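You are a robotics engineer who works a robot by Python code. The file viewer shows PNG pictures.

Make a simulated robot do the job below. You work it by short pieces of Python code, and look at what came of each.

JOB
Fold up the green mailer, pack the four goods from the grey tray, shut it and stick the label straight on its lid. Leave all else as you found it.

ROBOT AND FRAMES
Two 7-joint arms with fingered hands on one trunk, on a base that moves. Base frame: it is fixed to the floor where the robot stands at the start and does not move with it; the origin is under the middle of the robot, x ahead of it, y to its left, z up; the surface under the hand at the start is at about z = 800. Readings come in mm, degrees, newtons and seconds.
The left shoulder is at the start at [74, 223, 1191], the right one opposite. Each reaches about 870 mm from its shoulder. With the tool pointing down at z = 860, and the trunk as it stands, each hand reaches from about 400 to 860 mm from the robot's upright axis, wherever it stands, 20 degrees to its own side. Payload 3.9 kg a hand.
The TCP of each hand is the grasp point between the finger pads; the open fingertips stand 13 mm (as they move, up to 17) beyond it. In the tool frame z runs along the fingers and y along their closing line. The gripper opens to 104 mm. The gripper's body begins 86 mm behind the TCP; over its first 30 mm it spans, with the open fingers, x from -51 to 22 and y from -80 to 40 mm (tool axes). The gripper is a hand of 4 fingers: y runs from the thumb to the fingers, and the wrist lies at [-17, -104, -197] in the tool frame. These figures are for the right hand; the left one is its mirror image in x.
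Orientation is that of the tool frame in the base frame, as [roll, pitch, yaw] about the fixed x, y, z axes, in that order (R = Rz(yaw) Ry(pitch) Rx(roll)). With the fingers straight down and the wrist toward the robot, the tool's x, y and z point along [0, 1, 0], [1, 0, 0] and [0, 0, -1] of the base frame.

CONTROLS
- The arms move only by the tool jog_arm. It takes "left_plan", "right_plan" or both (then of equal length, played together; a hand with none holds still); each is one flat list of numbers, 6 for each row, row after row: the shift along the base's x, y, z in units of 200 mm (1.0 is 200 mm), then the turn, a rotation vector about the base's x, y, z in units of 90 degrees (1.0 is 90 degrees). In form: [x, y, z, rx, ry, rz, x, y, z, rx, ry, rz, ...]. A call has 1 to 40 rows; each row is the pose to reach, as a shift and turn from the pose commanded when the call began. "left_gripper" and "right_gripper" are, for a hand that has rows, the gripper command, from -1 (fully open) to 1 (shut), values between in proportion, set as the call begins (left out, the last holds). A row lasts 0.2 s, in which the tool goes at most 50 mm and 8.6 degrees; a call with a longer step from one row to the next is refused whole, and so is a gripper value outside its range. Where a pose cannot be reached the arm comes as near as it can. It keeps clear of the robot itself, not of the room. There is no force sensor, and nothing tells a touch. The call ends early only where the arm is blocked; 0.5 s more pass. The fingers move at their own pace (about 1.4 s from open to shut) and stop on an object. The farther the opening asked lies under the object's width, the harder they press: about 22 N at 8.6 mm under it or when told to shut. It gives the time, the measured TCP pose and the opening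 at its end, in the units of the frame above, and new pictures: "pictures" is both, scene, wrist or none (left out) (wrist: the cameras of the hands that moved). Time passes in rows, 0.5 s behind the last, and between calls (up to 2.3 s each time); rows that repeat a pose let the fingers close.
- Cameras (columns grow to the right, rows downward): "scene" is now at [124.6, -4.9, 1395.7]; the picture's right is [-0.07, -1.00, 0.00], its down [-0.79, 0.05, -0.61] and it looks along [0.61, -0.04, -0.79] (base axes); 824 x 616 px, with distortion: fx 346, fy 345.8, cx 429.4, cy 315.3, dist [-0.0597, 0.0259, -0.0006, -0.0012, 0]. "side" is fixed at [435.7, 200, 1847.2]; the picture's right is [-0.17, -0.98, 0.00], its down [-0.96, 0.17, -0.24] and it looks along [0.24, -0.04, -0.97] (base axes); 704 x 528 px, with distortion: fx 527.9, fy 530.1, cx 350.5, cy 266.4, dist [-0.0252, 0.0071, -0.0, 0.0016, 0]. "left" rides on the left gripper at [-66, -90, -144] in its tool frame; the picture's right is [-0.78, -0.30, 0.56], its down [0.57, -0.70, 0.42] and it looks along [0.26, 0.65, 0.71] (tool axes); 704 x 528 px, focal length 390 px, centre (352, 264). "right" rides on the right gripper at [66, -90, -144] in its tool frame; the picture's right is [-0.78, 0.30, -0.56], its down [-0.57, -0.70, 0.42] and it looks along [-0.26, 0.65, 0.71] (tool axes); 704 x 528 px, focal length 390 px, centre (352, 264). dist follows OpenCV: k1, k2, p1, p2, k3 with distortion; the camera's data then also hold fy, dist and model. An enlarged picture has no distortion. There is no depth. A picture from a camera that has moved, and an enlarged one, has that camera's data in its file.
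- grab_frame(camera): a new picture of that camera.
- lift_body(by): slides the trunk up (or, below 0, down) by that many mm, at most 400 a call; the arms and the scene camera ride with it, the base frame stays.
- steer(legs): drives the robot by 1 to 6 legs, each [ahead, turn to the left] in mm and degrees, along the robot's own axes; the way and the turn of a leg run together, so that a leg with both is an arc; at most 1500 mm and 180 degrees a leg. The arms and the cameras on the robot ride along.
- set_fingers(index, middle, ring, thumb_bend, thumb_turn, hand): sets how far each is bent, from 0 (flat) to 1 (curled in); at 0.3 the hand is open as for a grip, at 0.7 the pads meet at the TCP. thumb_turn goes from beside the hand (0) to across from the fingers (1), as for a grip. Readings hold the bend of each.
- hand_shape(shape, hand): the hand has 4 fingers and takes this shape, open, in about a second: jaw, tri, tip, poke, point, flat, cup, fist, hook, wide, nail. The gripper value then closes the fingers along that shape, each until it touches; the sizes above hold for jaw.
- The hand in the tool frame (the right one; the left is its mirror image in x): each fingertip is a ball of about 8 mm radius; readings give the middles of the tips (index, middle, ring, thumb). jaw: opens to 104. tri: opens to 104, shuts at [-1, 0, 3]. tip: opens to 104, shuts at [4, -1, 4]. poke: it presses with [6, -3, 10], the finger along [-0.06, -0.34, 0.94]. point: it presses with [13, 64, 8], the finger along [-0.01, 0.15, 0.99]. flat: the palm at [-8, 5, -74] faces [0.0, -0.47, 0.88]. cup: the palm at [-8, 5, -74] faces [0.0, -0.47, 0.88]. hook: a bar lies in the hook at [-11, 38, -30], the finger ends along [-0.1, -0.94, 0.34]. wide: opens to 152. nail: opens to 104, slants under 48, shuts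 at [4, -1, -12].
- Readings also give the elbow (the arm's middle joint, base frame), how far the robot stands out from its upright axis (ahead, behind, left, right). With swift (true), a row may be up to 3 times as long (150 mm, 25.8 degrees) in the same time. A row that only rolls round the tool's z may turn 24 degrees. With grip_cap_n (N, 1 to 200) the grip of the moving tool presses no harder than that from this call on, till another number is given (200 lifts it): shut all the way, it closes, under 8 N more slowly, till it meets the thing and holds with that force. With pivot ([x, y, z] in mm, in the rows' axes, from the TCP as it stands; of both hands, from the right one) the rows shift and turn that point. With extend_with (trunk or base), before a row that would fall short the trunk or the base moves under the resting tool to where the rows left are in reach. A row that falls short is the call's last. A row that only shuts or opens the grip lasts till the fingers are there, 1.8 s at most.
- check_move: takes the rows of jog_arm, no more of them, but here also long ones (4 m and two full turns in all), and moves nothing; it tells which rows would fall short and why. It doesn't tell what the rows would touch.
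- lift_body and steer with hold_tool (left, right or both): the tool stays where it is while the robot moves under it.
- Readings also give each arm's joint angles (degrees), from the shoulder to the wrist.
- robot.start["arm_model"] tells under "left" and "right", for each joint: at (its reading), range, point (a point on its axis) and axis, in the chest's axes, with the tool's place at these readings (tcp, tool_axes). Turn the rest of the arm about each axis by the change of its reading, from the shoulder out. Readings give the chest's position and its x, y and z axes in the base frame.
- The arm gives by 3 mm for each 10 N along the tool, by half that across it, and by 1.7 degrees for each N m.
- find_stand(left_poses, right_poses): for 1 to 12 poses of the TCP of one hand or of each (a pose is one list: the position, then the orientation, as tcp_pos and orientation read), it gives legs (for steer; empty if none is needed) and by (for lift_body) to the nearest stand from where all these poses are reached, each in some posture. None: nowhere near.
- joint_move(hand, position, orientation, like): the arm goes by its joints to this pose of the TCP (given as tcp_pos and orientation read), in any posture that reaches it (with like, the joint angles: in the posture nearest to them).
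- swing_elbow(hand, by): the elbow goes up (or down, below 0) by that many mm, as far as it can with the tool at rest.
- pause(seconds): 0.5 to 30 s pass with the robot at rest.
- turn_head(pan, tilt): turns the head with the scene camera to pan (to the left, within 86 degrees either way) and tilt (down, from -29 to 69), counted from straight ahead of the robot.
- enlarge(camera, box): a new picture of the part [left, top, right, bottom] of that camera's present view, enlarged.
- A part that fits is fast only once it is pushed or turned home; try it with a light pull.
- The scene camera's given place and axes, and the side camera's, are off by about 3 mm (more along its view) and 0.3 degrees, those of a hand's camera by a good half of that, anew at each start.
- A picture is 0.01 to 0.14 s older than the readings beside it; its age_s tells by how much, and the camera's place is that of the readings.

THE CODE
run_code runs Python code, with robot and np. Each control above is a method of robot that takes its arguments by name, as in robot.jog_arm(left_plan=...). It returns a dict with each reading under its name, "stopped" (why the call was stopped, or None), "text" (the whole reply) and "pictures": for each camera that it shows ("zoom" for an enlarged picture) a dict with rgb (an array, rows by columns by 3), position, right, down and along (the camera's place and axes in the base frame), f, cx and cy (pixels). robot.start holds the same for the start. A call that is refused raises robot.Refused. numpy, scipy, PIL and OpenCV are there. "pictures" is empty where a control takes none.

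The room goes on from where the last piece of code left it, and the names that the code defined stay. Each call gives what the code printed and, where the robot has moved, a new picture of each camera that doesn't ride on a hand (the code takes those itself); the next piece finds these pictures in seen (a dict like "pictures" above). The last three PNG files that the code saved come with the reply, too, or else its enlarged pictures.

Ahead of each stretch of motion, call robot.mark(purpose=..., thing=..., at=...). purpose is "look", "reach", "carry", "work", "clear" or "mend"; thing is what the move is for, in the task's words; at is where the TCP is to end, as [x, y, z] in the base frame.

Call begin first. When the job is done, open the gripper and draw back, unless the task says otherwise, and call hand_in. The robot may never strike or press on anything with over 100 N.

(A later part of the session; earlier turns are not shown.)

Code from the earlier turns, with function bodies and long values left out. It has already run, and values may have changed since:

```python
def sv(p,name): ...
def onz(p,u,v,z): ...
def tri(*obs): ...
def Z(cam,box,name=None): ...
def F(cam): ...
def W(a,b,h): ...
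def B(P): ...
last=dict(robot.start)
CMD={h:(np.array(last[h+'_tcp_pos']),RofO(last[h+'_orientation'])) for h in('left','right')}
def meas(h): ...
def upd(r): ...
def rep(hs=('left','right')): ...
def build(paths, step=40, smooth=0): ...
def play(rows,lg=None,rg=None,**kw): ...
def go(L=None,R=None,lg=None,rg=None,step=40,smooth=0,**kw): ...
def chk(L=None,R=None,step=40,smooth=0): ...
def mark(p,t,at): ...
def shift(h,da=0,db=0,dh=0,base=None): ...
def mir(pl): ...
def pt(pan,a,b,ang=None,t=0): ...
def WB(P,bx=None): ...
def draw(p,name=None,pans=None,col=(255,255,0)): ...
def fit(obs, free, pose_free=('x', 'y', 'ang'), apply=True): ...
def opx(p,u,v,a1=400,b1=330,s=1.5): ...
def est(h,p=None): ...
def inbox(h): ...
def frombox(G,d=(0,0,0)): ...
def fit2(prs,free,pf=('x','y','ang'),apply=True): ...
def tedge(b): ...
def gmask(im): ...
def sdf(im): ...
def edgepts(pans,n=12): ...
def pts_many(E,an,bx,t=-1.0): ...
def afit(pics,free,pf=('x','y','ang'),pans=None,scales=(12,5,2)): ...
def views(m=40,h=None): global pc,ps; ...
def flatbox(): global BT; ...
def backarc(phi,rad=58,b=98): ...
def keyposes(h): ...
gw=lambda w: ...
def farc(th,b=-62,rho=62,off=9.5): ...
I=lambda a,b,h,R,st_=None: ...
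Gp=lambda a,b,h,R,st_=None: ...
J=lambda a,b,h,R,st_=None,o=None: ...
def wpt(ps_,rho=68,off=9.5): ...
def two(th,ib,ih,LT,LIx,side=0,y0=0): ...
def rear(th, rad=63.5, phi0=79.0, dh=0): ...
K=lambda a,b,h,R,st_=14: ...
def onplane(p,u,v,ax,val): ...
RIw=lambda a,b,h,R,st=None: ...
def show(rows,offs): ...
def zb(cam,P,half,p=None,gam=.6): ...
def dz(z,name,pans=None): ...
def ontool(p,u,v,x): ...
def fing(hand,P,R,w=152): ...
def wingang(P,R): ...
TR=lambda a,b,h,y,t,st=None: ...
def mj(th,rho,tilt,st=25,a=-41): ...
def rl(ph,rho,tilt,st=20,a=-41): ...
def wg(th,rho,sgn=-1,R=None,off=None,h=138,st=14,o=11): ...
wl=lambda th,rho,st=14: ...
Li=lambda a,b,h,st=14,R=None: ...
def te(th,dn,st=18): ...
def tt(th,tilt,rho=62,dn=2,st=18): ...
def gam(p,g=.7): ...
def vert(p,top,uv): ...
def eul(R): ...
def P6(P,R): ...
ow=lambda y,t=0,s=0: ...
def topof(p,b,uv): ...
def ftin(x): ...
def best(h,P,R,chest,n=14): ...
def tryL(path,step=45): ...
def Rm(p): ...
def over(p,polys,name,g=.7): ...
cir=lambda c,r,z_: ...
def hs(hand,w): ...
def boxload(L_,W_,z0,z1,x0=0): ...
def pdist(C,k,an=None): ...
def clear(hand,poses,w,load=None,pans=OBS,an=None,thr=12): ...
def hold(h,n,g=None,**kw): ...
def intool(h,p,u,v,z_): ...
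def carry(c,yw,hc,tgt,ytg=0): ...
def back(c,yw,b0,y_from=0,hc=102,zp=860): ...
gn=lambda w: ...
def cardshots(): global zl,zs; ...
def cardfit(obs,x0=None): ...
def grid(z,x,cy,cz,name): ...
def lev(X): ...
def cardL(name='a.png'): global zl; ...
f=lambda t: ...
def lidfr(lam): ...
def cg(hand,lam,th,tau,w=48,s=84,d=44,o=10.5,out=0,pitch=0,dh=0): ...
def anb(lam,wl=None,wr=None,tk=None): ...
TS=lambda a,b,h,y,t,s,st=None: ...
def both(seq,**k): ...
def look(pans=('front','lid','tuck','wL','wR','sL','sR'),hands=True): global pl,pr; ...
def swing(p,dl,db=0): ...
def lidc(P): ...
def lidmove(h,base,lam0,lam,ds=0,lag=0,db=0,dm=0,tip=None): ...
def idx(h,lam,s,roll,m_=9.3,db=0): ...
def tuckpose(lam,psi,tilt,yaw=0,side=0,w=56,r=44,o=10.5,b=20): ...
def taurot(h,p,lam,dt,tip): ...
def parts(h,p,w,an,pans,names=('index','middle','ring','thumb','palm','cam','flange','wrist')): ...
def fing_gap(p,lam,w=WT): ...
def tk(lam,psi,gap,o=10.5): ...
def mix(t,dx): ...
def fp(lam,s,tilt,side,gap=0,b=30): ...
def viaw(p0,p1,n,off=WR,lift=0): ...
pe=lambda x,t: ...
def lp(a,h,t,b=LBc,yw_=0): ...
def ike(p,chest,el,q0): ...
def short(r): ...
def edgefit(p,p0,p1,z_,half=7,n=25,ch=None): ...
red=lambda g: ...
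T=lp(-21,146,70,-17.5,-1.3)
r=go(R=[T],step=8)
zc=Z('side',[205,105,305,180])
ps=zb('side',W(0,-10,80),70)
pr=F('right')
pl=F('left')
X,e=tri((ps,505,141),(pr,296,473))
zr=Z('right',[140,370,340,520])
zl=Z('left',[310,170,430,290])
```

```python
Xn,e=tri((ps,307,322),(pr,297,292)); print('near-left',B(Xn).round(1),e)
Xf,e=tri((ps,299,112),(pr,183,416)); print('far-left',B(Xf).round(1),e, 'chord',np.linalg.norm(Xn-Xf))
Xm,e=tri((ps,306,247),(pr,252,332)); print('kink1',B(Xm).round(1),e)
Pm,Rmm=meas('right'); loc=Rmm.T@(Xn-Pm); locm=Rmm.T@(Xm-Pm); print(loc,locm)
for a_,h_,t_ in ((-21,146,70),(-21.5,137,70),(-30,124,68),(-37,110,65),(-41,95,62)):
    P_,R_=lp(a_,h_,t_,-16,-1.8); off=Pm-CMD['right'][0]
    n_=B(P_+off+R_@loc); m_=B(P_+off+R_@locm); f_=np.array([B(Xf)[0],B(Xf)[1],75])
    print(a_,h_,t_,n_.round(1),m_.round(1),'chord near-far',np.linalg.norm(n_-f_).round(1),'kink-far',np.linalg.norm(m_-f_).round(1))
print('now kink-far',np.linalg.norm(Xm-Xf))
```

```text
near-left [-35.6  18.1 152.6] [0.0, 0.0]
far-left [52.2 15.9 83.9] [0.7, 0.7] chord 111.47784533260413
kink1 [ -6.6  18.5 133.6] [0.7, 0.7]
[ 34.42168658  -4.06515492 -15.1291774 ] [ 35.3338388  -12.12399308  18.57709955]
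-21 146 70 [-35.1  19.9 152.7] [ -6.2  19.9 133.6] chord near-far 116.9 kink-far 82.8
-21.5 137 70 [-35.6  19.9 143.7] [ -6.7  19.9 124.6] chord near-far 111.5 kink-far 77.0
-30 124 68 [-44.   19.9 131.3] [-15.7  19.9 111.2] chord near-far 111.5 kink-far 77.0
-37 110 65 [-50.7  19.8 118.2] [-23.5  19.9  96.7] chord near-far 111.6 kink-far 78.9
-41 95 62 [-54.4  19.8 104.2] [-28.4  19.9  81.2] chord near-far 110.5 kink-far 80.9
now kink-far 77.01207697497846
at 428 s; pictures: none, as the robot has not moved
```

```python
bb,yy=-16,-1.8
path=[lp(-21.3,137,70,bb,yy),lp(-29.3,123,68,bb,yy),lp(-35,110,66,bb,yy),lp(-37.5,98,63.5,bb,yy)]
chk(R=path,step=8)
mark('carry','label',path[-1][0])
r=go(R=path,step=8); short(r); rep(('right',))
ps=zb('side',W(0,-10,80),70); sv(ps['raw'],'s.png')
pr=F('right'); sv(pr['rgb'],'r.png')
pl=F('left'); zl=Z('left',[310,90,550,290]); sv(zl['rgb'],'l.png')
```

```text
8 rows: every row is in reach
right fingertips at the last pose, as now bent (base frame): [[498.0, -35.0, 905.0], [492.0, -52.0, 907.0], [424.0, -46.0, 928.0], [490.0, -39.0, 896.0]]
t 429.6 stopped None
right tcp [491.8 -38.8 902.4] box [-36.5 -14.7 102.4] meas-cmd(box) [3.4 0.  1.5] rot [ 0.3 -0.1  0.4] w 0.5 [0.71, 0.71, 1.0, 0.69, 1.0]
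   tips box [[-31.4, -8.0, 104.7], [-32.0, -26.0, 106.0], [-96.4, -43.9, 127.4], [-37.7, -15.1, 95.1]] q [-7.9, 6.2, -52.8, 99.1, 76.7, 72.1, -85.8]
at 430 s; pictures: scene, side, s.png, r.png, l.png
```

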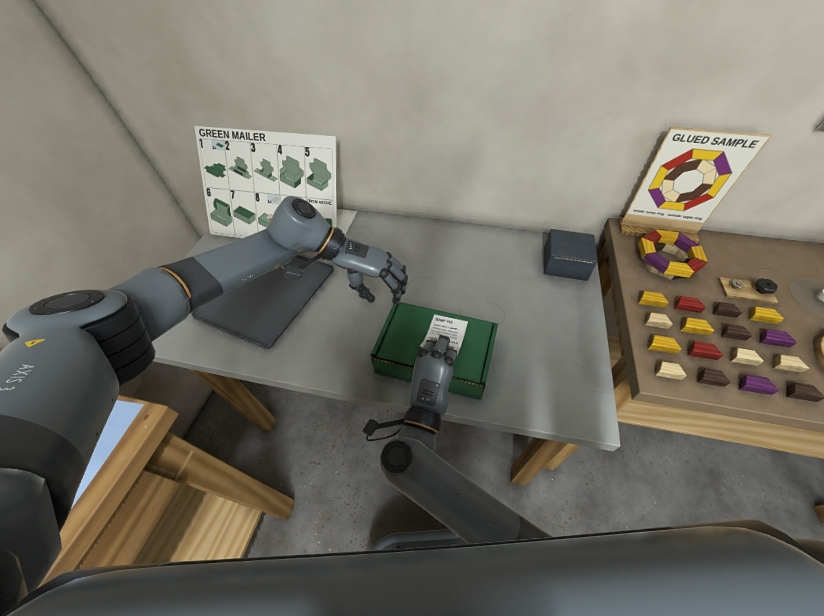

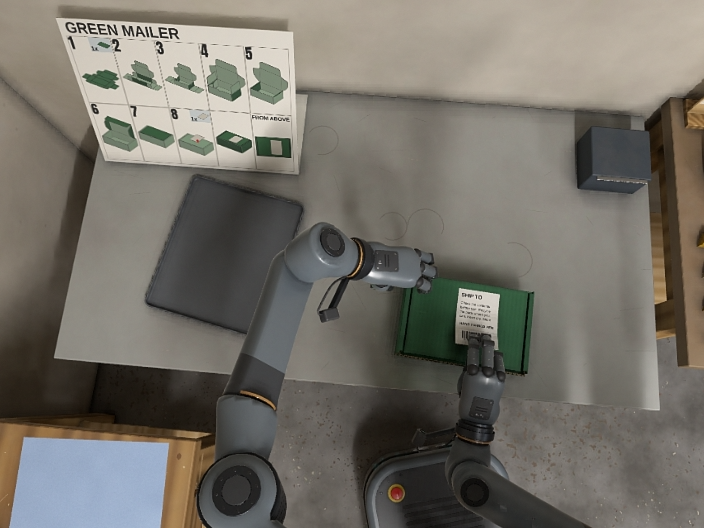

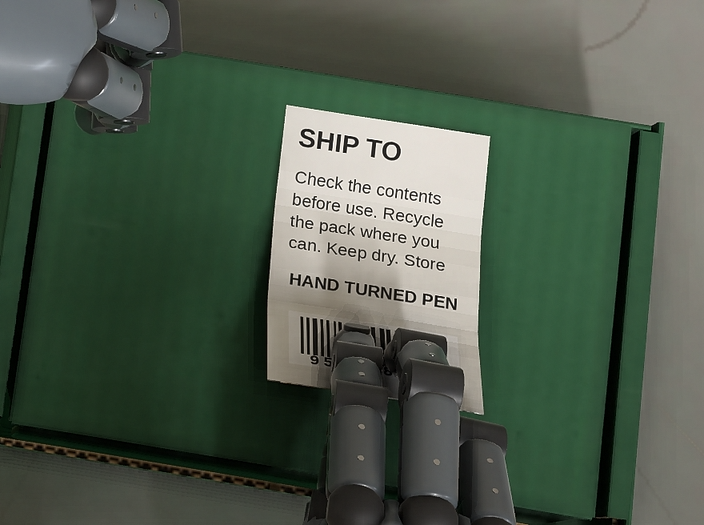

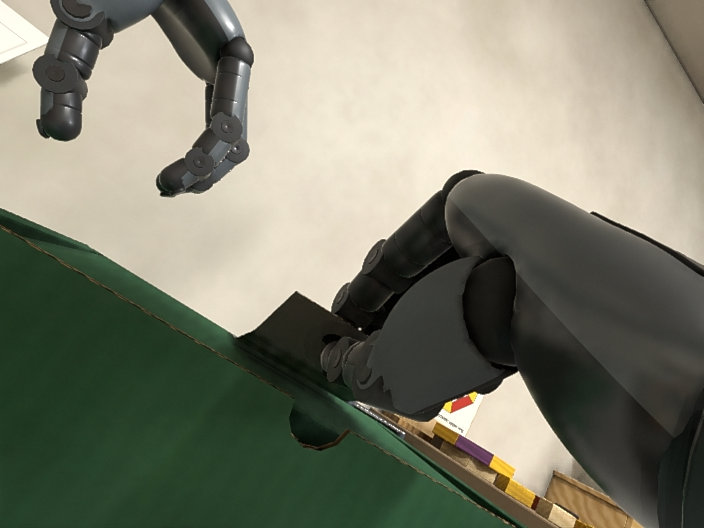

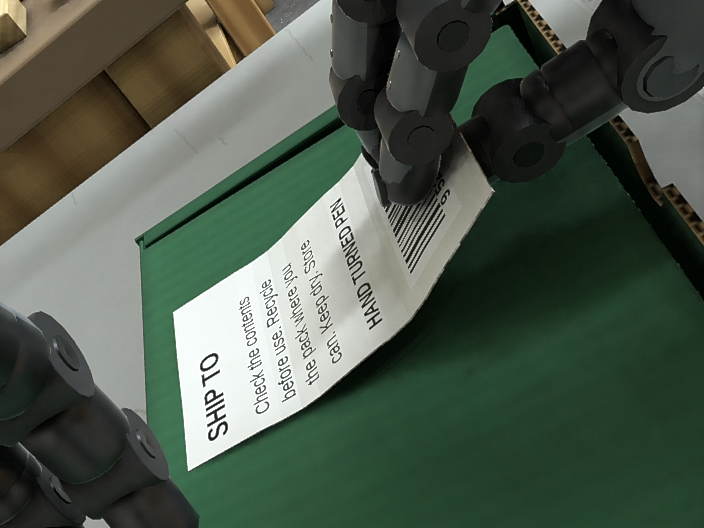

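```python
print('far',edgefit(ps,(292,106),(484,135),876,half=5))
print('left',edgefit(ps,(285,112),(276,190),877,half=5))
print('right',edgefit(ps,(489,142),(483,220),877,half=5))
print('lid back',edgefit(ps,(200,56),(620,120),875,half=6))
print('lid left',edgefit(ps,(52,110),(12,410),875,half=4))
print('lid right',edgefit(ps,(632,140),(598,500),875,half=4))
for o in ((286,105,188,470),(490,135,174,312),(267,380,493,191)):
    X,e=tri((ps,o[0],o[1]),(zl,o[2],o[3])); print(B(X).round(1),e)
print(B(onz(zl,188,470,876)).round(1),B(onz(zl,174,312,876)).round(1),B(onz(zl,143,247,875)).round(1),B(onz(zl,147,400,875)).round(1))
```

```text
far (array([ 56.4, -18.1]), 0.32, 0.04)
left (array([38. , 20.5]), 0.01, 0.04)
right (array([ 39.1, -56.1]), 0.13, 0.04)
lid back (array([ 70.2, -25.1]), 0.24, 0.33)
lid left (array([-16.9, 106.4]), -0.31, 0.07)
lid right (array([  -4.3, -107.8]), -0.66, 0.05)
[56.4 21.5 80.3] [1.5, 1.5]
[ 57.2 -55.   80.1] [1.3, 1.3]
[-49.3  21.2 108.2] [2.1, 2.1]
[60.6 16.5 76. ] [ 61.1 -61.7  76. ] [  73.6 -116.5   75. ] [ 74.8 -25.9  75. ]
at 430 s; pictures: none, as the robot has not moved
```

```python
TRr=lp(-41,97.5,63.5,-18.6,-1.8)
TL=TR(40,85,122,-86,8)
chk(L=[TL],R=[TRr],step=15)
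mark('carry','label',TRr[0])
r=go(L=[TL],R=[TRr],step=15); short(r); rep()
ps=zb('side',W(0,-10,80),70); sv(ps['raw'],'s.png')
pl=F('left'); sv(pl['rgb'],'l.png')
```

```text
3 rows: every row is in reach
left fingertips at the last pose, as now bent (base frame): [[581.0, 3.0, 923.0], [601.0, -1.0, 924.0], [621.0, -7.0, 927.0], [604.0, 56.0, 916.0]]
right fingertips at the last pose, as now bent (base frame): [[494.0, -36.0, 905.0], [488.0, -53.0, 906.0], [420.0, -47.0, 928.0], [486.0, -40.0, 895.0]]
t 430.6 stopped None
left tcp [595.1  27.2 922.3] box [ 39.2  81.7 122.3] meas-cmd(box) [-0.8 -3.3  0.3] rot [-0.   0.3  1. ] w 39.9 [0.55, 0.55, 0.55, 0.54, 1.0]
   tips box [[33.3, 52.7, 122.4], [52.3, 55.0, 122.5], [73.6, 56.7, 125.8], [37.0, 110.0, 114.5]] q [64.4, 34.6, -80.4, 49.1, -44.4, 65.3, 81.7]
right tcp [488. -39. 903.] box [-40.  -16.2 103. ] meas-cmd(box) [3.4 1.2 2.6] rot [ 0.3 -0.1  0.3] w 0.5 [0.71, 0.71, 1.0, 0.69, 1.0]
   tips box [[-34.9, -9.5, 105.3], [-35.5, -27.5, 106.6], [-100.0, -45.2, 128.0], [-41.2, -16.6, 95.7]] q [-8.5, 6.7, -53.1, 99.8, 76.4, 72.2, -85.7]
at 431 s; pictures: scene, side, s.png, l.png
```

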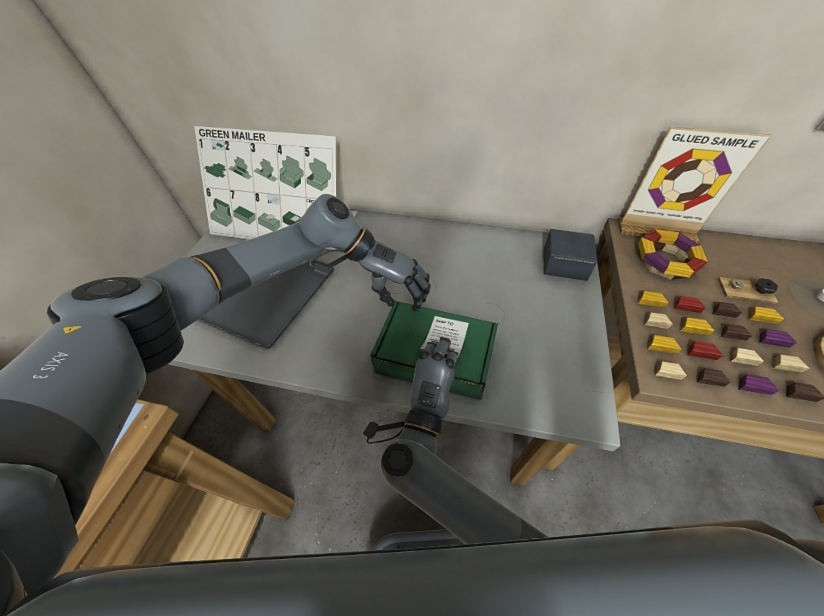

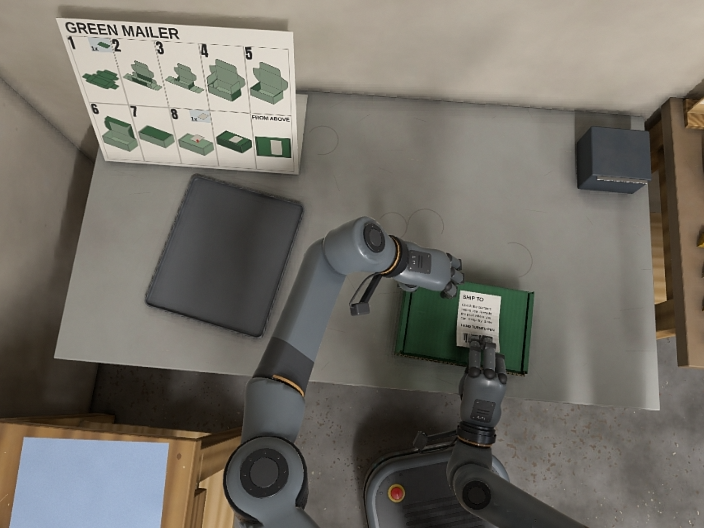

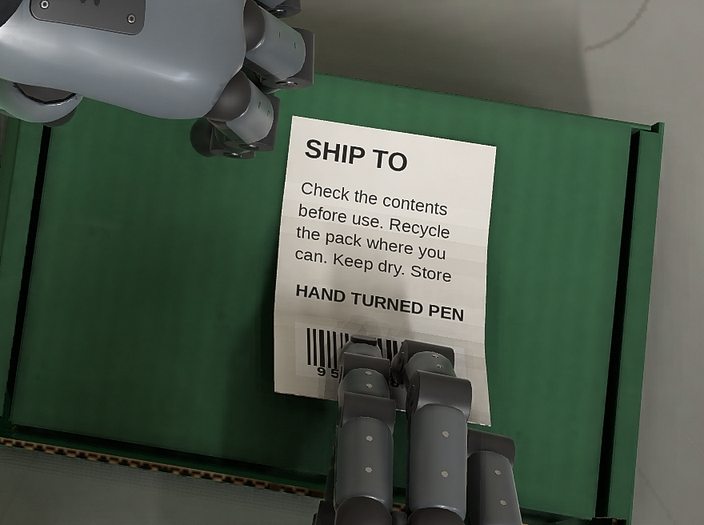

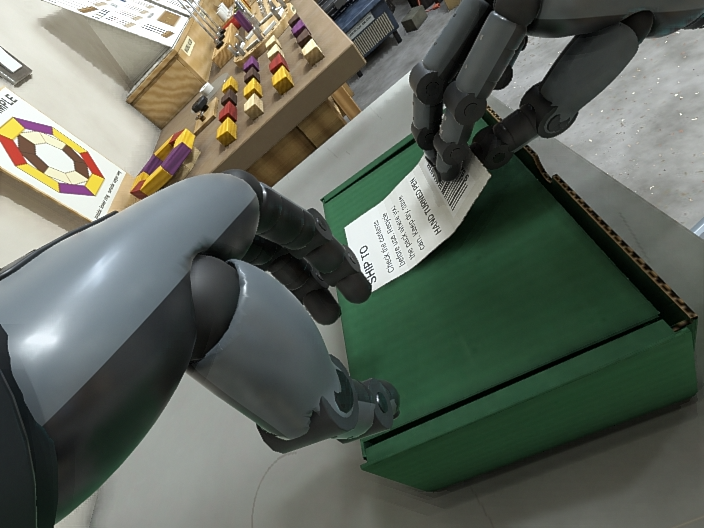

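```python
print('far',edgefit(ps,(298,117),(490,146),876,half=5))
print('left',edgefit(ps,(291,123),(282,200),877,half=5))
print('right',edgefit(ps,(495,153),(489,230),877,half=5))
pathL=[TR(37,0,110,-90,2,35),TR(36,-18,97,-90,0,20),TR(36,-18,86,-90,0,4)]
chk(L=pathL)
mark('work','label',pathL[-1][0])
r=go(L=pathL); short(r); rep()
ps=zb('side',W(0,-10,80),70); 
pl=F('left'); sv(pl['rgb'],'l.png')
pc=zb('scene',W(0,-10,90),70); sv(pc['raw'],'c.png')
pr=F('right'); sv(pr['rgb'],'r.png')
```

```text
far (array([ 52.7, -20.8]), 0.38, 0.05)
left (array([34.4, 17.7]), 0.15, 0.05)
right (array([ 35.5, -58.8]), 0.24, 0.04)
8 rows: every row is in reach
left fingertips at the last pose, as now bent (base frame): [[542.0, -91.0, 883.0], [561.0, -97.0, 884.0], [581.0, -104.0, 887.0], [568.0, -40.0, 884.0]]
t 432.7 stopped None
left tcp [559.9 -69.  889.1] box [ 37.7 -20.7  89.1] meas-cmd(box) [ 1.7 -2.7  3.1] rot [-0.2  0.1  0.6] w 39.9 [0.55, 0.55, 0.55, 0.54, 1.0]
   tips box [[29.5, -48.8, 84.7], [48.7, -48.1, 85.5], [70.1, -48.5, 88.9], [37.7, 8.5, 85.3]] q [68.8, 22.4, -86.9, 47.9, -51.4, 58.0, 90.4]
right tcp [487.7 -39.  902.9] box [-40.3 -16.3 102.9] meas-cmd(box) [3.1 1.1 2.5] rot [ 0.3 -0.1  0.3] w 0.5 [0.71, 0.71, 1.0, 0.69, 1.0]
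   tips box [[-35.2, -9.6, 105.2], [-35.4, -27.4, 105.2], [-100.3, -45.3, 127.9], [-42.7, -16.2, 94.5]] q [-8.5, 6.7, -53.1, 99.6, 76.4, 72.2, -85.7]
at 433 s; pictures: scene, side, l.png, c.png, r.png
```

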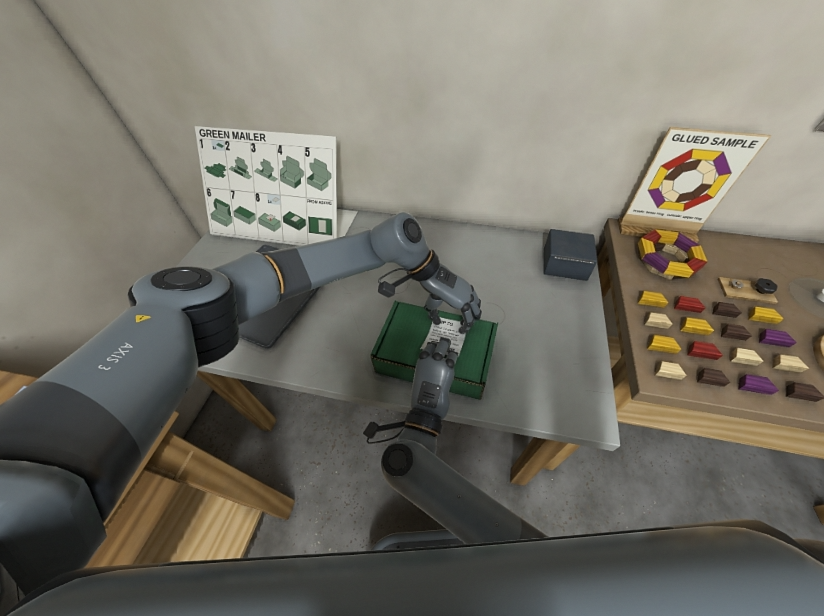

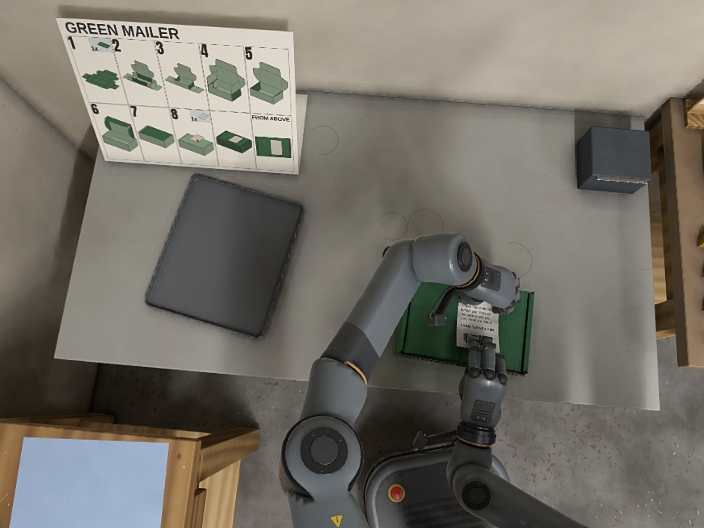

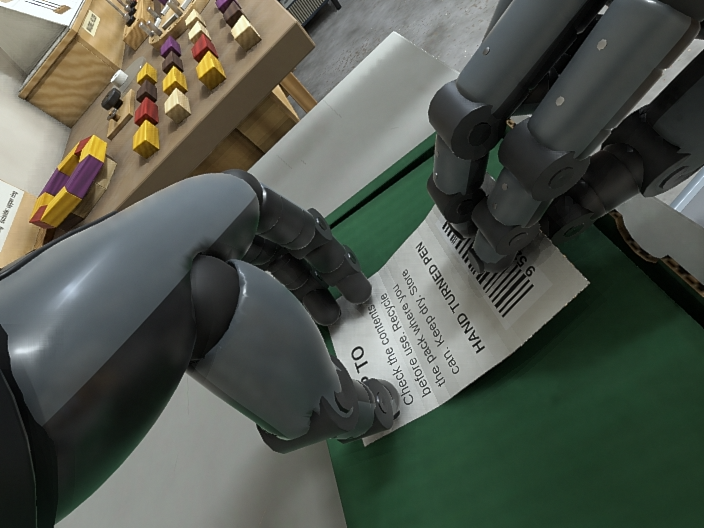

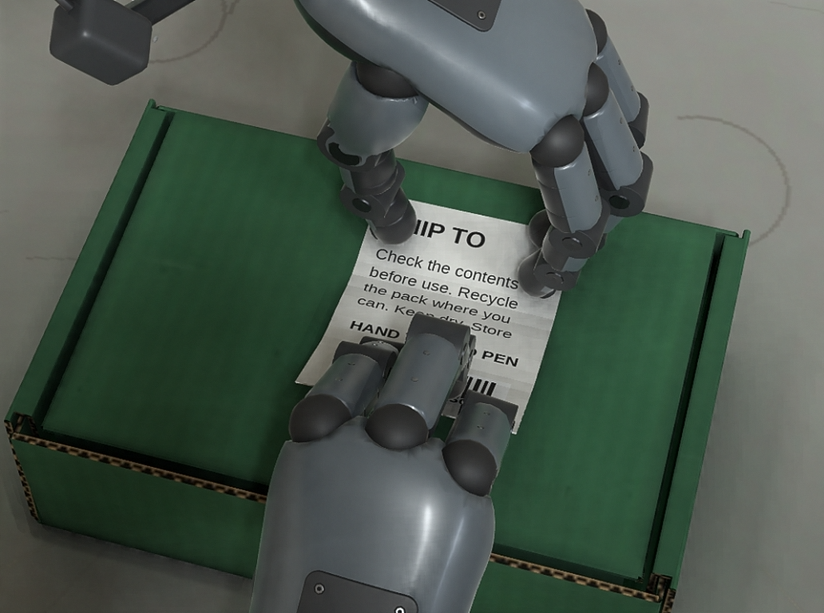

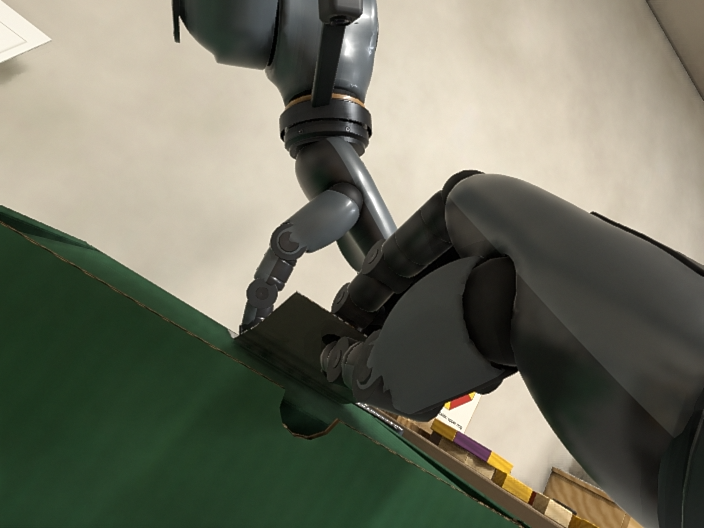

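```python
c0=CMD['right']
pathR=[(c0[0],c0[1]),shift('right',-12,0,3)+(6,),shift('right',-36,0,9)+(12,),TR(-80,-60,150,2,56,30),TR(-55,-170,200,12,40,40)]
pathL=[TR(36,-18,84,-90,0)]
print(build({'right':pathR[:2]})['right'].__len__())
chk(R=pathR,smooth=1)
print(last['right_elbow'] if 'right_elbow' in last else [k for k in last])
```

```text
4
13 rows: right hand would fall short: row 13 (row 13: joint 4, 5, 7 at its end (1 is at the shoulder); short by 19.0 mm and 3.0 degrees; another posture of the arm reaches the last pose; with extend_with the robot looks for a place from which the rows are in reach)
right fingertips at the last pose, as now bent (base frame): [[432.0, -175.0, 1002.0], [430.0, -193.0, 1003.0], [377.0, -205.0, 1049.0], [421.0, -180.0, 995.0]]
[50.2, -235.0, 990.9]
at 433 s; pictures: scene, side
```

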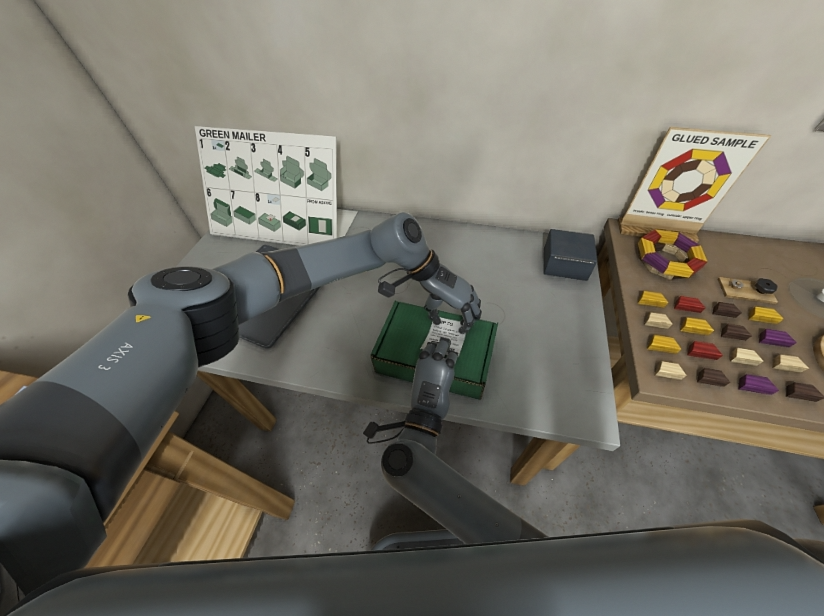

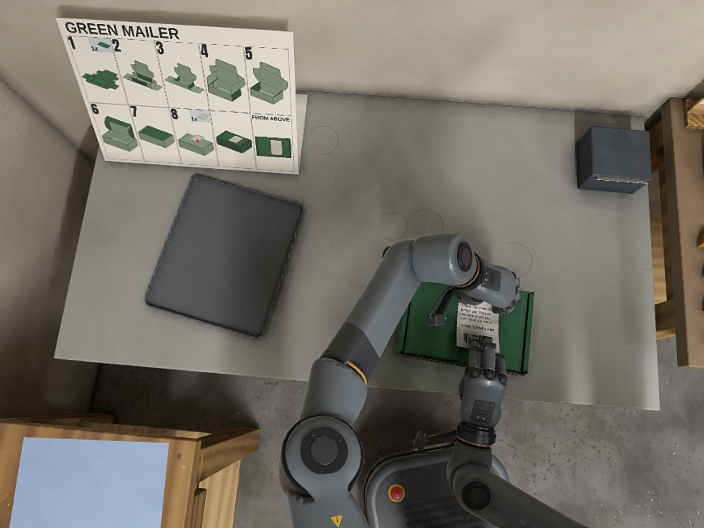

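```python
pathR=[(c0[0],c0[1]),shift('right',-12,0,3)+(6.5,),shift('right',-38,0,9)+(14,)]
rows=build({'right':pathR}); n=len(rows['right']); Lp=TR(36,-18,84.5,-90,0)
rows['left']=[Lp]*n
mark('clear','label',pathR[-1][0])
r=play(rows,rg=gn(13)); short(r); rep()
pl=F('left'); sv(pl['rgb'],'l.png')
pc=zb('scene',W(0,-10,90),70); sv(pc['raw'],'c.png')
pr=F('right'); sv(pr['rgb'],'r.png')
```

```text
t 434.9 stopped None
left tcp [558.6 -68.8 890.1] box [ 36.4 -21.   90.1] meas-cmd(box) [ 0.4 -3.   5.6] rot [-0.2 -0.2  0.9] w 40.2 [0.54, 0.54, 0.55, 0.55, 1.0]
   tips box [[27.3, -48.7, 85.7], [48.3, -49.0, 85.9], [69.0, -48.6, 90.0], [36.4, 6.9, 86.4]] q [68.9, 22.4, -87.0, 48.1, -51.5, 57.7, 90.7]
right tcp [450.4 -29.4 912.8] box [-78.7 -19.5 112.8] meas-cmd(box) [ 2.7 -2.2  3.4] rot [ 0.3 -0.1  0.4] w 12.8 [0.64, 0.66, 0.95, 0.65, 1.0]
   tips box [[-68.2, -11.6, 124.6], [-69.9, -31.0, 124.2], [-130.8, -48.3, 131.1], [-82.3, -19.5, 98.2]] q [-12.8, 7.1, -57.1, 103.4, 73.1, 74.5, -87.3]
at 435 s; pictures: scene, side, l.png, c.png, r.png
```

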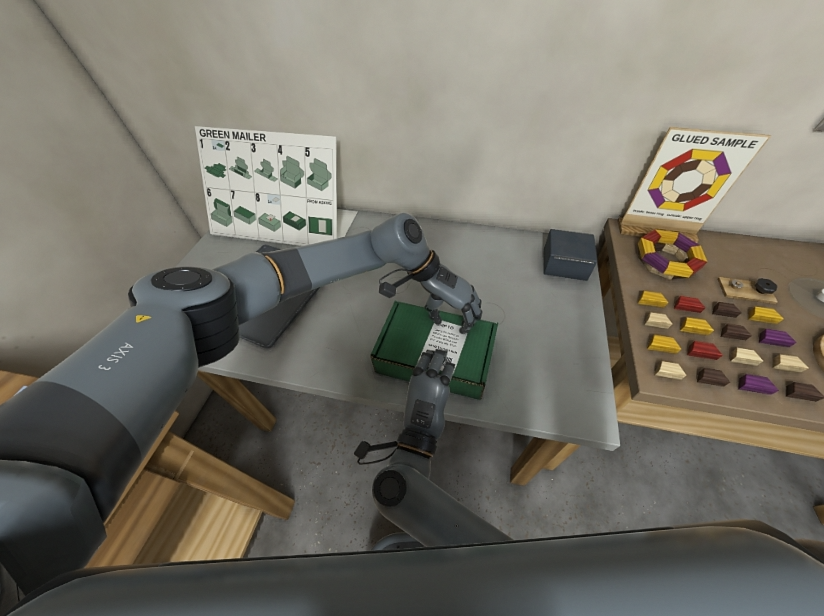

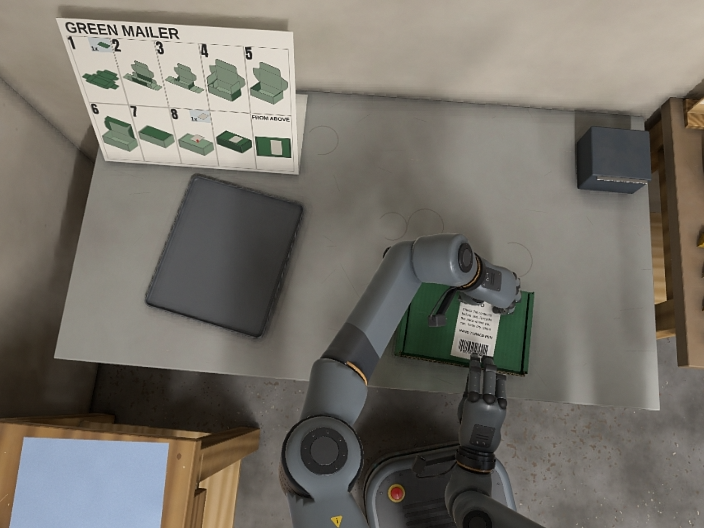

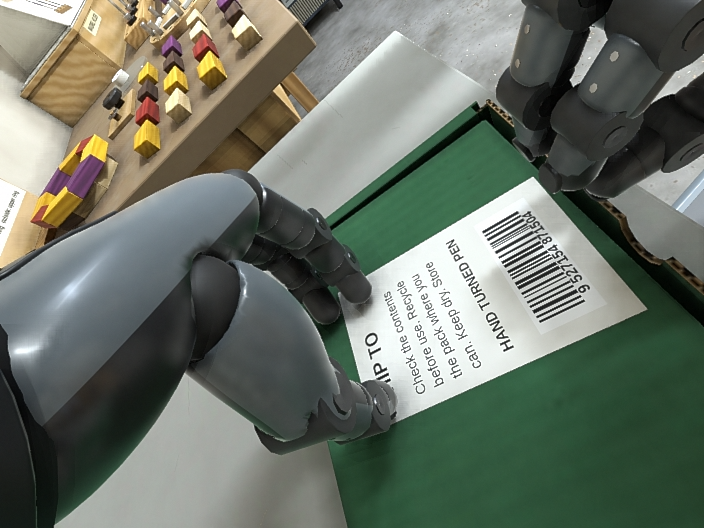

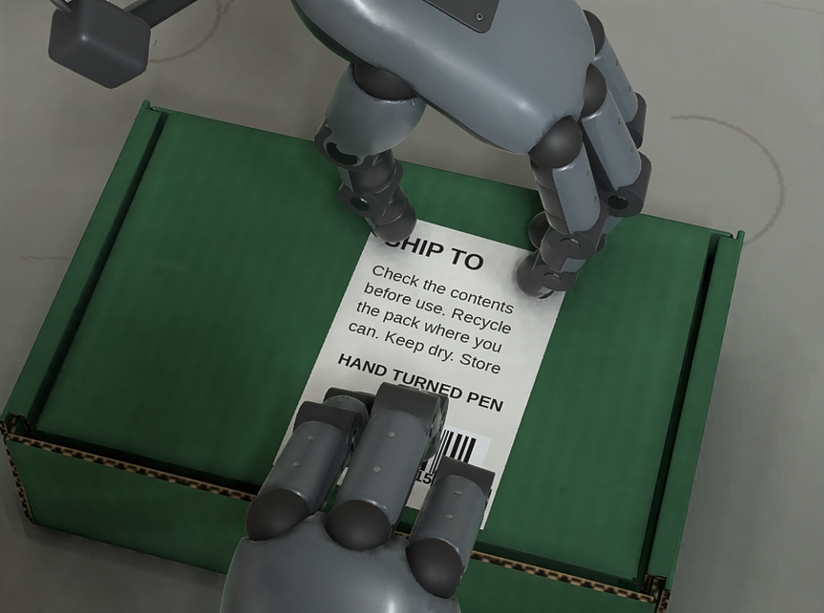

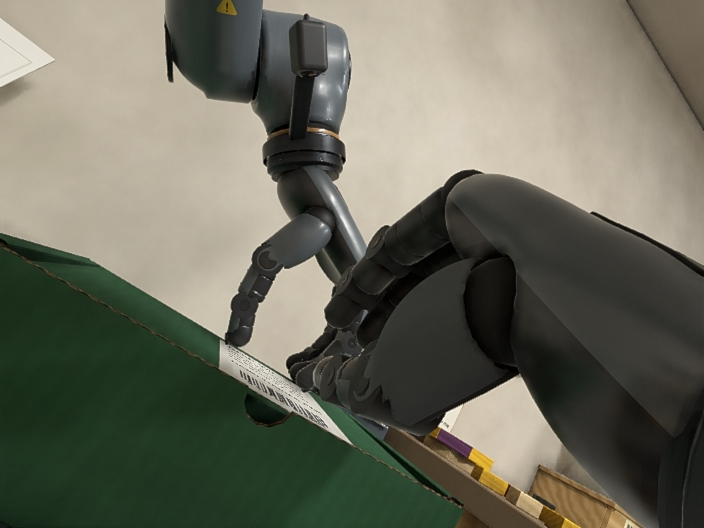

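```python
ps=zb('side',W(0,-10,80),70); sv(ps['raw'],'s.png')
zl=Z('left',[300,130,700,430]); sv(zl['rgb'],'zl.png')
print('left cam: left edge',edgefit(pl,(410,419),(640,311),876,half=4))
print('left cam: right edge',edgefit(pl,(380,270),(528,181),876,half=4))
print('left cam: near edge',edgefit(pl,(560,205),(642,304),876,half=3))
print('left cam: far edge',edgefit(pl,(345,315),(360,372),876,half=3))
print('left cam: lid right edge',edgefit(pl,(345,224),(478,124),875,half=3))
print('left cam: lid back',edgefit(pl,(330,450),(345,520),875,half=4))
for uv in ((647,309),(533,178)): print(B(onz(pl,*uv,876)).round(1))
```

```text
left cam: left edge (array([-18.4,  19.3]), -4.43, 0.03)
left cam: right edge (array([-27., -56.]), -5.38, 0.05)
left cam: near edge (array([-66.2,  -3.3]), -3.79, 0.02)
left cam: far edge (array([ 46.8, -30. ]), -3.92, 0.05)
left cam: lid right edge (array([ -23.9, -105.8]), -1.97, 0.1)
left cam: lid back (array([75.3, 25.8]), -0.07, 0.06)
[-64.3  22.9  76. ]
[-68.8 -50.9  76. ]
at 435 s; pictures: s.png, zl.png
```

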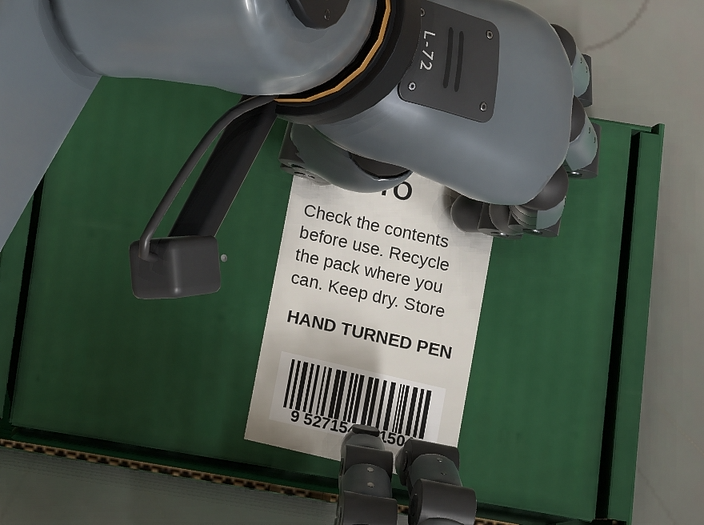

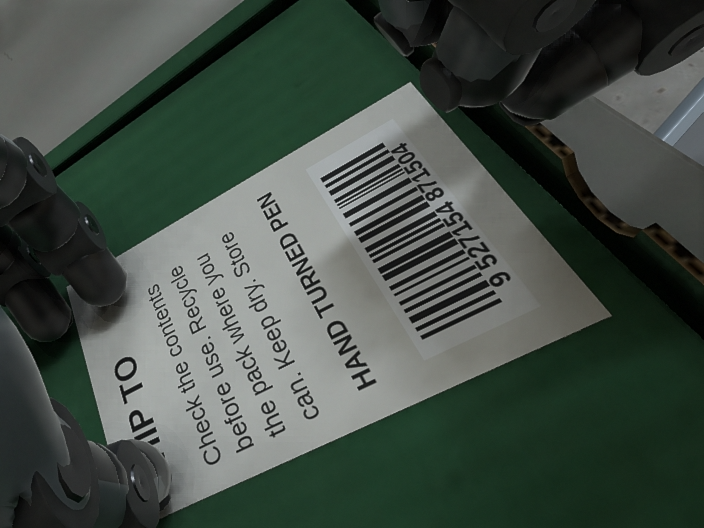

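```python
print('left',edgefit(ps,(290,190),(246,432),876,half=5))
print('right',edgefit(ps,(491,245),(459,438),876,half=5))
print('near',edgefit(ps,(250,440),(335,459),876,half=5))
print('lid left',edgefit(ps,(38,215),(12,410),875,half=4))
print('lid right',edgefit(ps,(632,140),(598,500),875,half=4))
print('corner',B(onz(ps,245,439,876)).round(1))
zc=Z('side',[160,100,260,175]); sv(zc['rgb'],'card.png')
zc=Z('scene',[240,185,300,230]); sv(zc['rgb'],'card2.png')
zr=Z('right',[190,300,390,450]); sv(np.clip((zr['rgb']/255.)**.7*255,0,255).astype(np.uint8),'zr.png')
```

```text
left (array([-21.8,  18.3]), -4.05, 0.04)
right (array([-20.8, -58.1]), -4.16, 0.04)
near (array([-70.8,   3.6]), -3.76, 0.04)
lid left (array([-36.7, 106.4]), -0.4, 0.05)
lid right (array([  -4.3, -107.9]), -0.65, 0.05)
corner [-69.8  21.1  76. ]
at 435 s; pictures: card.png, card2.png, zr.png
```

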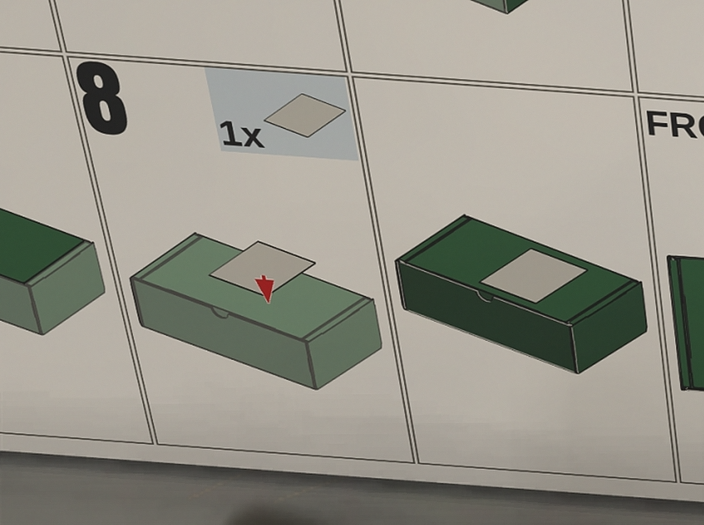

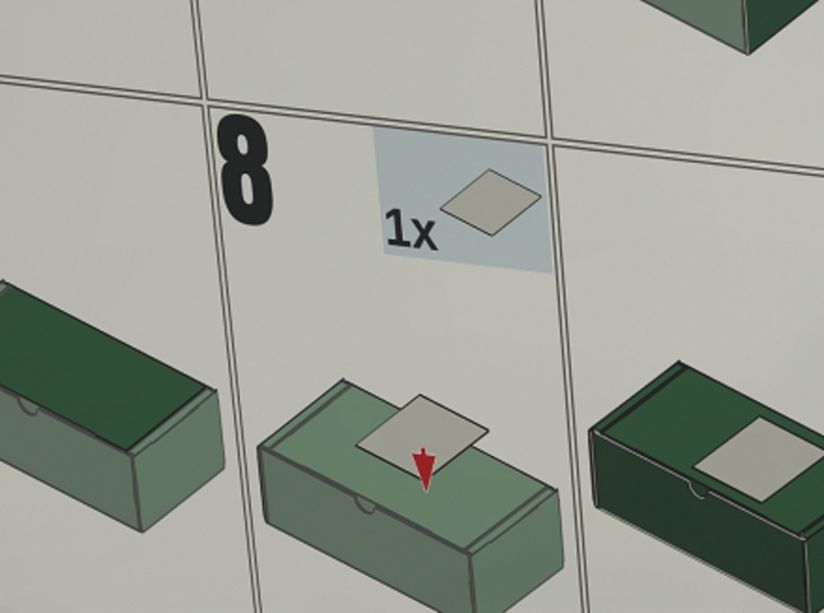

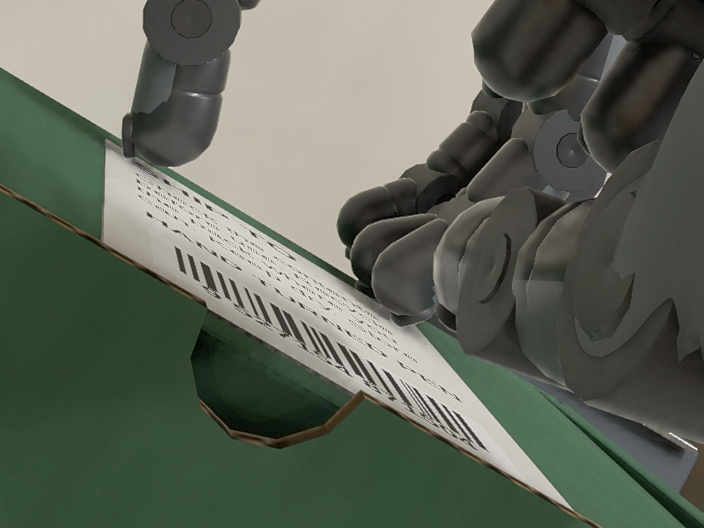

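```python
pL=[TR(36,-18,100,-90,0,16),TR(27,83,104,-90,0,40)]
for e in (TR(-80,-170,165,2,62,40),TR(-70,-190,170,6,60,40),TR(-90,-150,150,0,63,40)):
    chk(R=[shift('right',-6,-15,14)+(25,),e],smooth=1)
chk(L=pL+[TR(27,83,68,-90,0),TR(37,83,68,-86,0),TR(-45,83,68,-90,0)])
```

```text
5 rows: every row is in reach
right fingertips at the last pose, as now bent (base frame): [[414.0, -168.0, 978.0], [408.0, -186.0, 978.0], [344.0, -187.0, 986.0], [397.0, -171.0, 951.0]]
6 rows: every row is in reach
right fingertips at the last pose, as now bent (base frame): [[417.0, -190.0, 983.0], [412.0, -208.0, 983.0], [349.0, -213.0, 993.0], [400.0, -194.0, 957.0]]
5 rows: every row is in reach
right fingertips at the last pose, as now bent (base frame): [[412.0, -147.0, 964.0], [404.0, -164.0, 963.0], [341.0, -162.0, 970.0], [395.0, -149.0, 936.0]]
9 rows: every row is in reach
left fingertips at the last pose, as now bent (base frame): [[499.0, 31.0, 865.0], [518.0, 24.0, 865.0], [538.0, 18.0, 869.0], [526.0, 81.0, 866.0]]
at 435 s; pictures: scene, side
```

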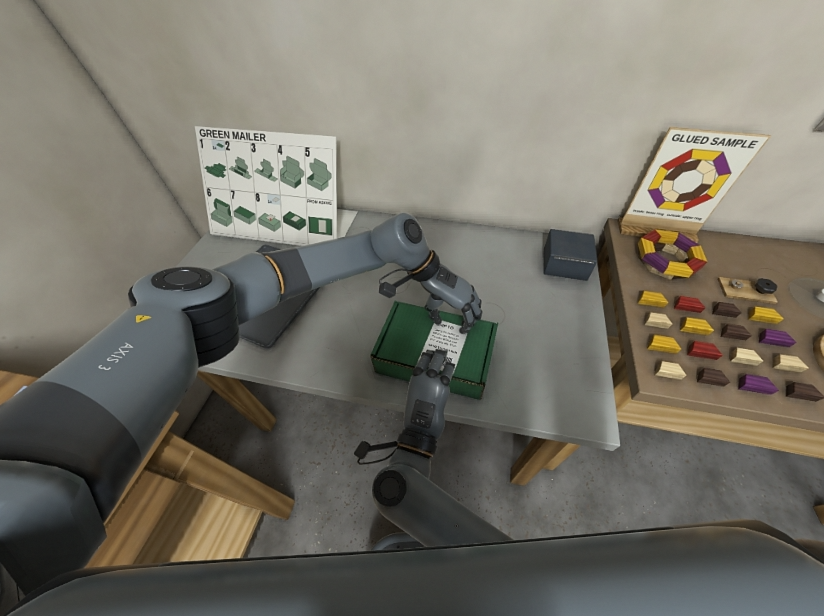

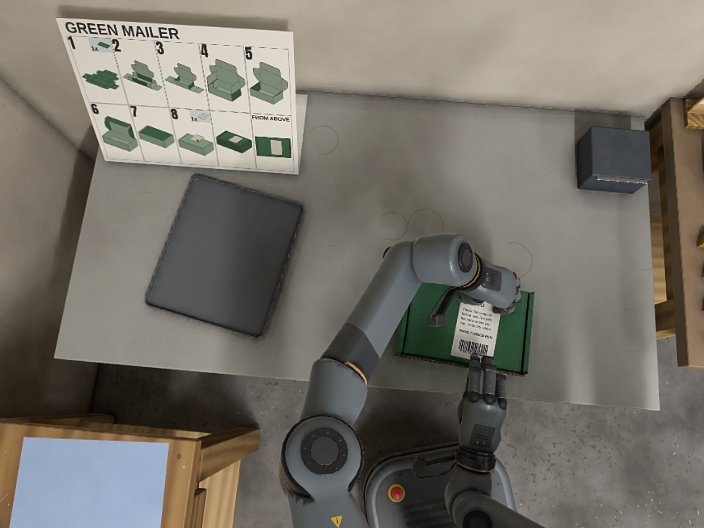

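```python
mark('mend','label',pL[-1][0])
r=go(L=pL); short(r)
r=upd(robot.hand_shape(shape='flat',hand='left')); rep(('left',)); print(last['left_fingertips'])
ps=zb('side',W(0,-10,80),70); sv(ps['raw'],'s.png')
pl=F('left'); sv(pl['rgb'],'l.png')
pr=F('right'); sv(pr['rgb'],'r.png')
```

```text
t 437.1 stopped None
left tcp [584.3  31.6 907. ] box [ 27.6  82.3 107. ] meas-cmd(box) [ 0.6 -0.7  3. ] rot [ 0.  -0.   0.7] w 96.1 [0.05, 0.05, 0.07, 0.35, 0.08]
   tips box [[12.7, -8.6, 126.8], [40.3, -16.2, 118.7], [66.8, -6.4, 122.9], [-19.3, 30.6, 150.9]] q [67.1, 34.7, -84.7, 52.1, -50.2, 63.8, 84.1]
[[-15.9, 90.7, -19.8], [11.6, 98.6, -11.7], [38.2, 89.1, -15.9], [-47.5, 51.1, -43.9]]
at 437 s; pictures: scene, side, s.png, l.png, r.png
```

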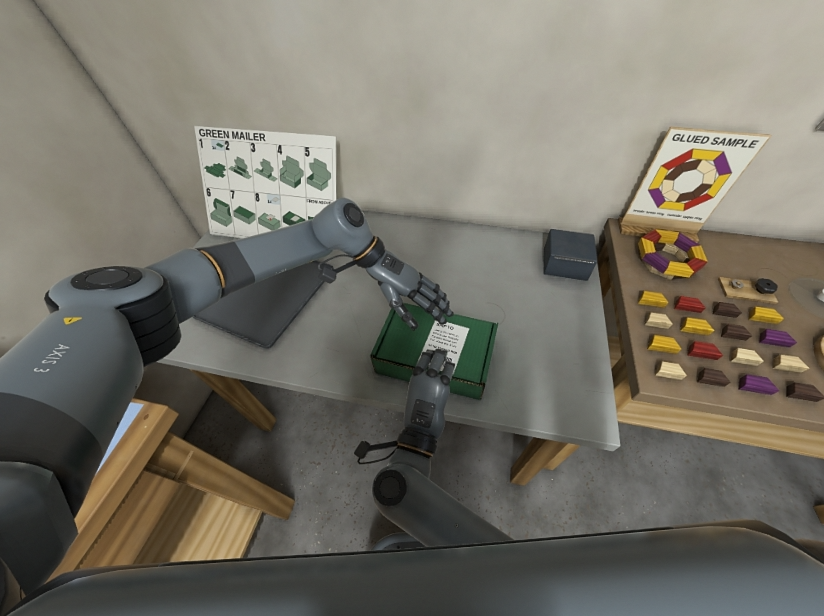

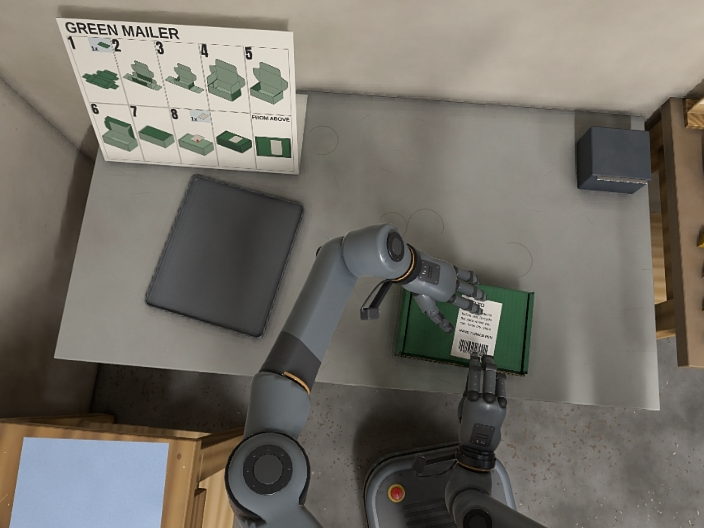

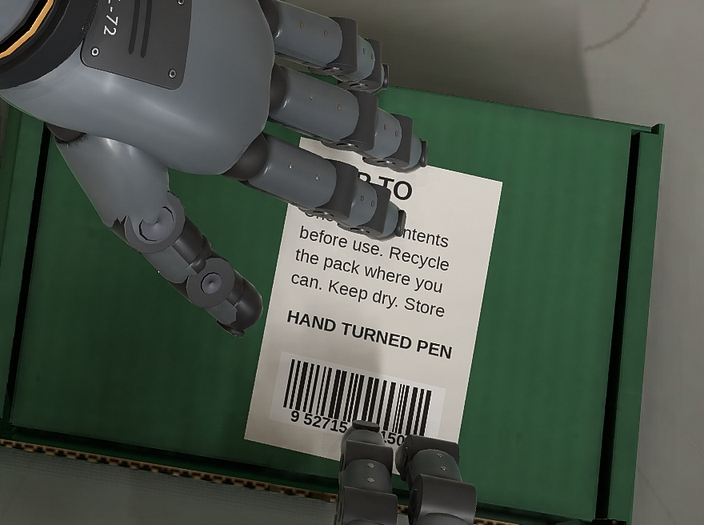

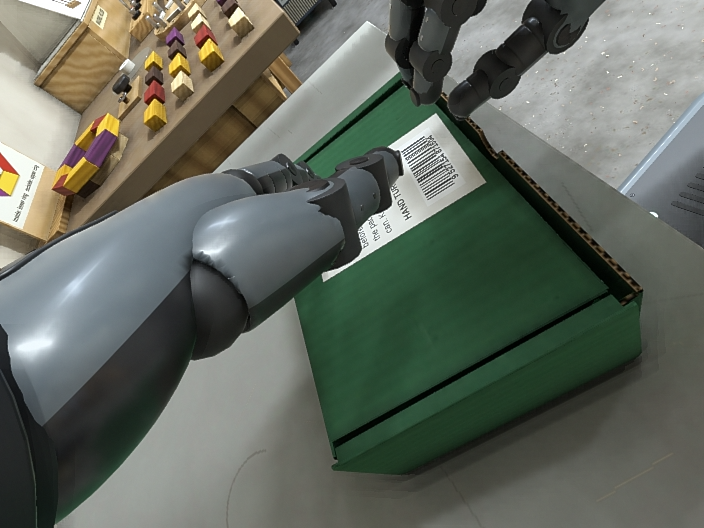

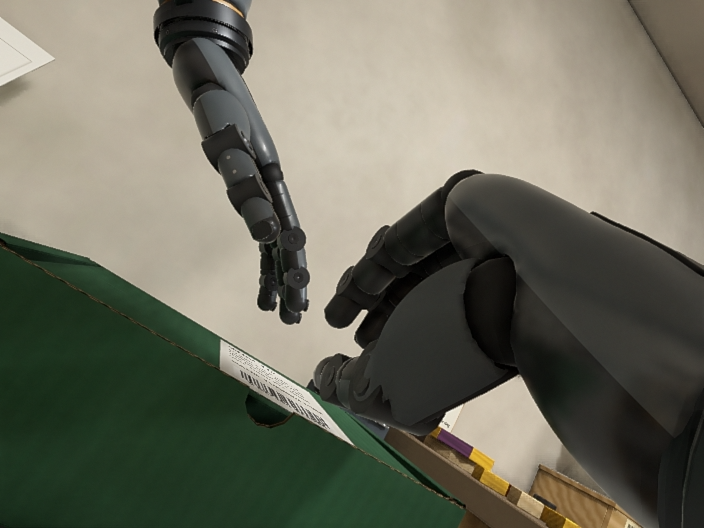

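```python
r=robot.grab_frame(camera='right'); print([k for k in r]); 
if 'left_fingertips' in r:
    upd(r); rep(('left',)); print(last['left_fingertips'])
zr=Z('right',[200,230,360,350]); sv(np.clip((zr['rgb']/255.)**.7*255,0,255).astype(np.uint8),'zr.png')
pc=zb('scene',W(10,10,110),60); sv(pc['raw'],'c.png')
```

```text
['stopped', 'text', 'taken', 'pictures']
at 437 s; pictures: zr.png, c.png
```

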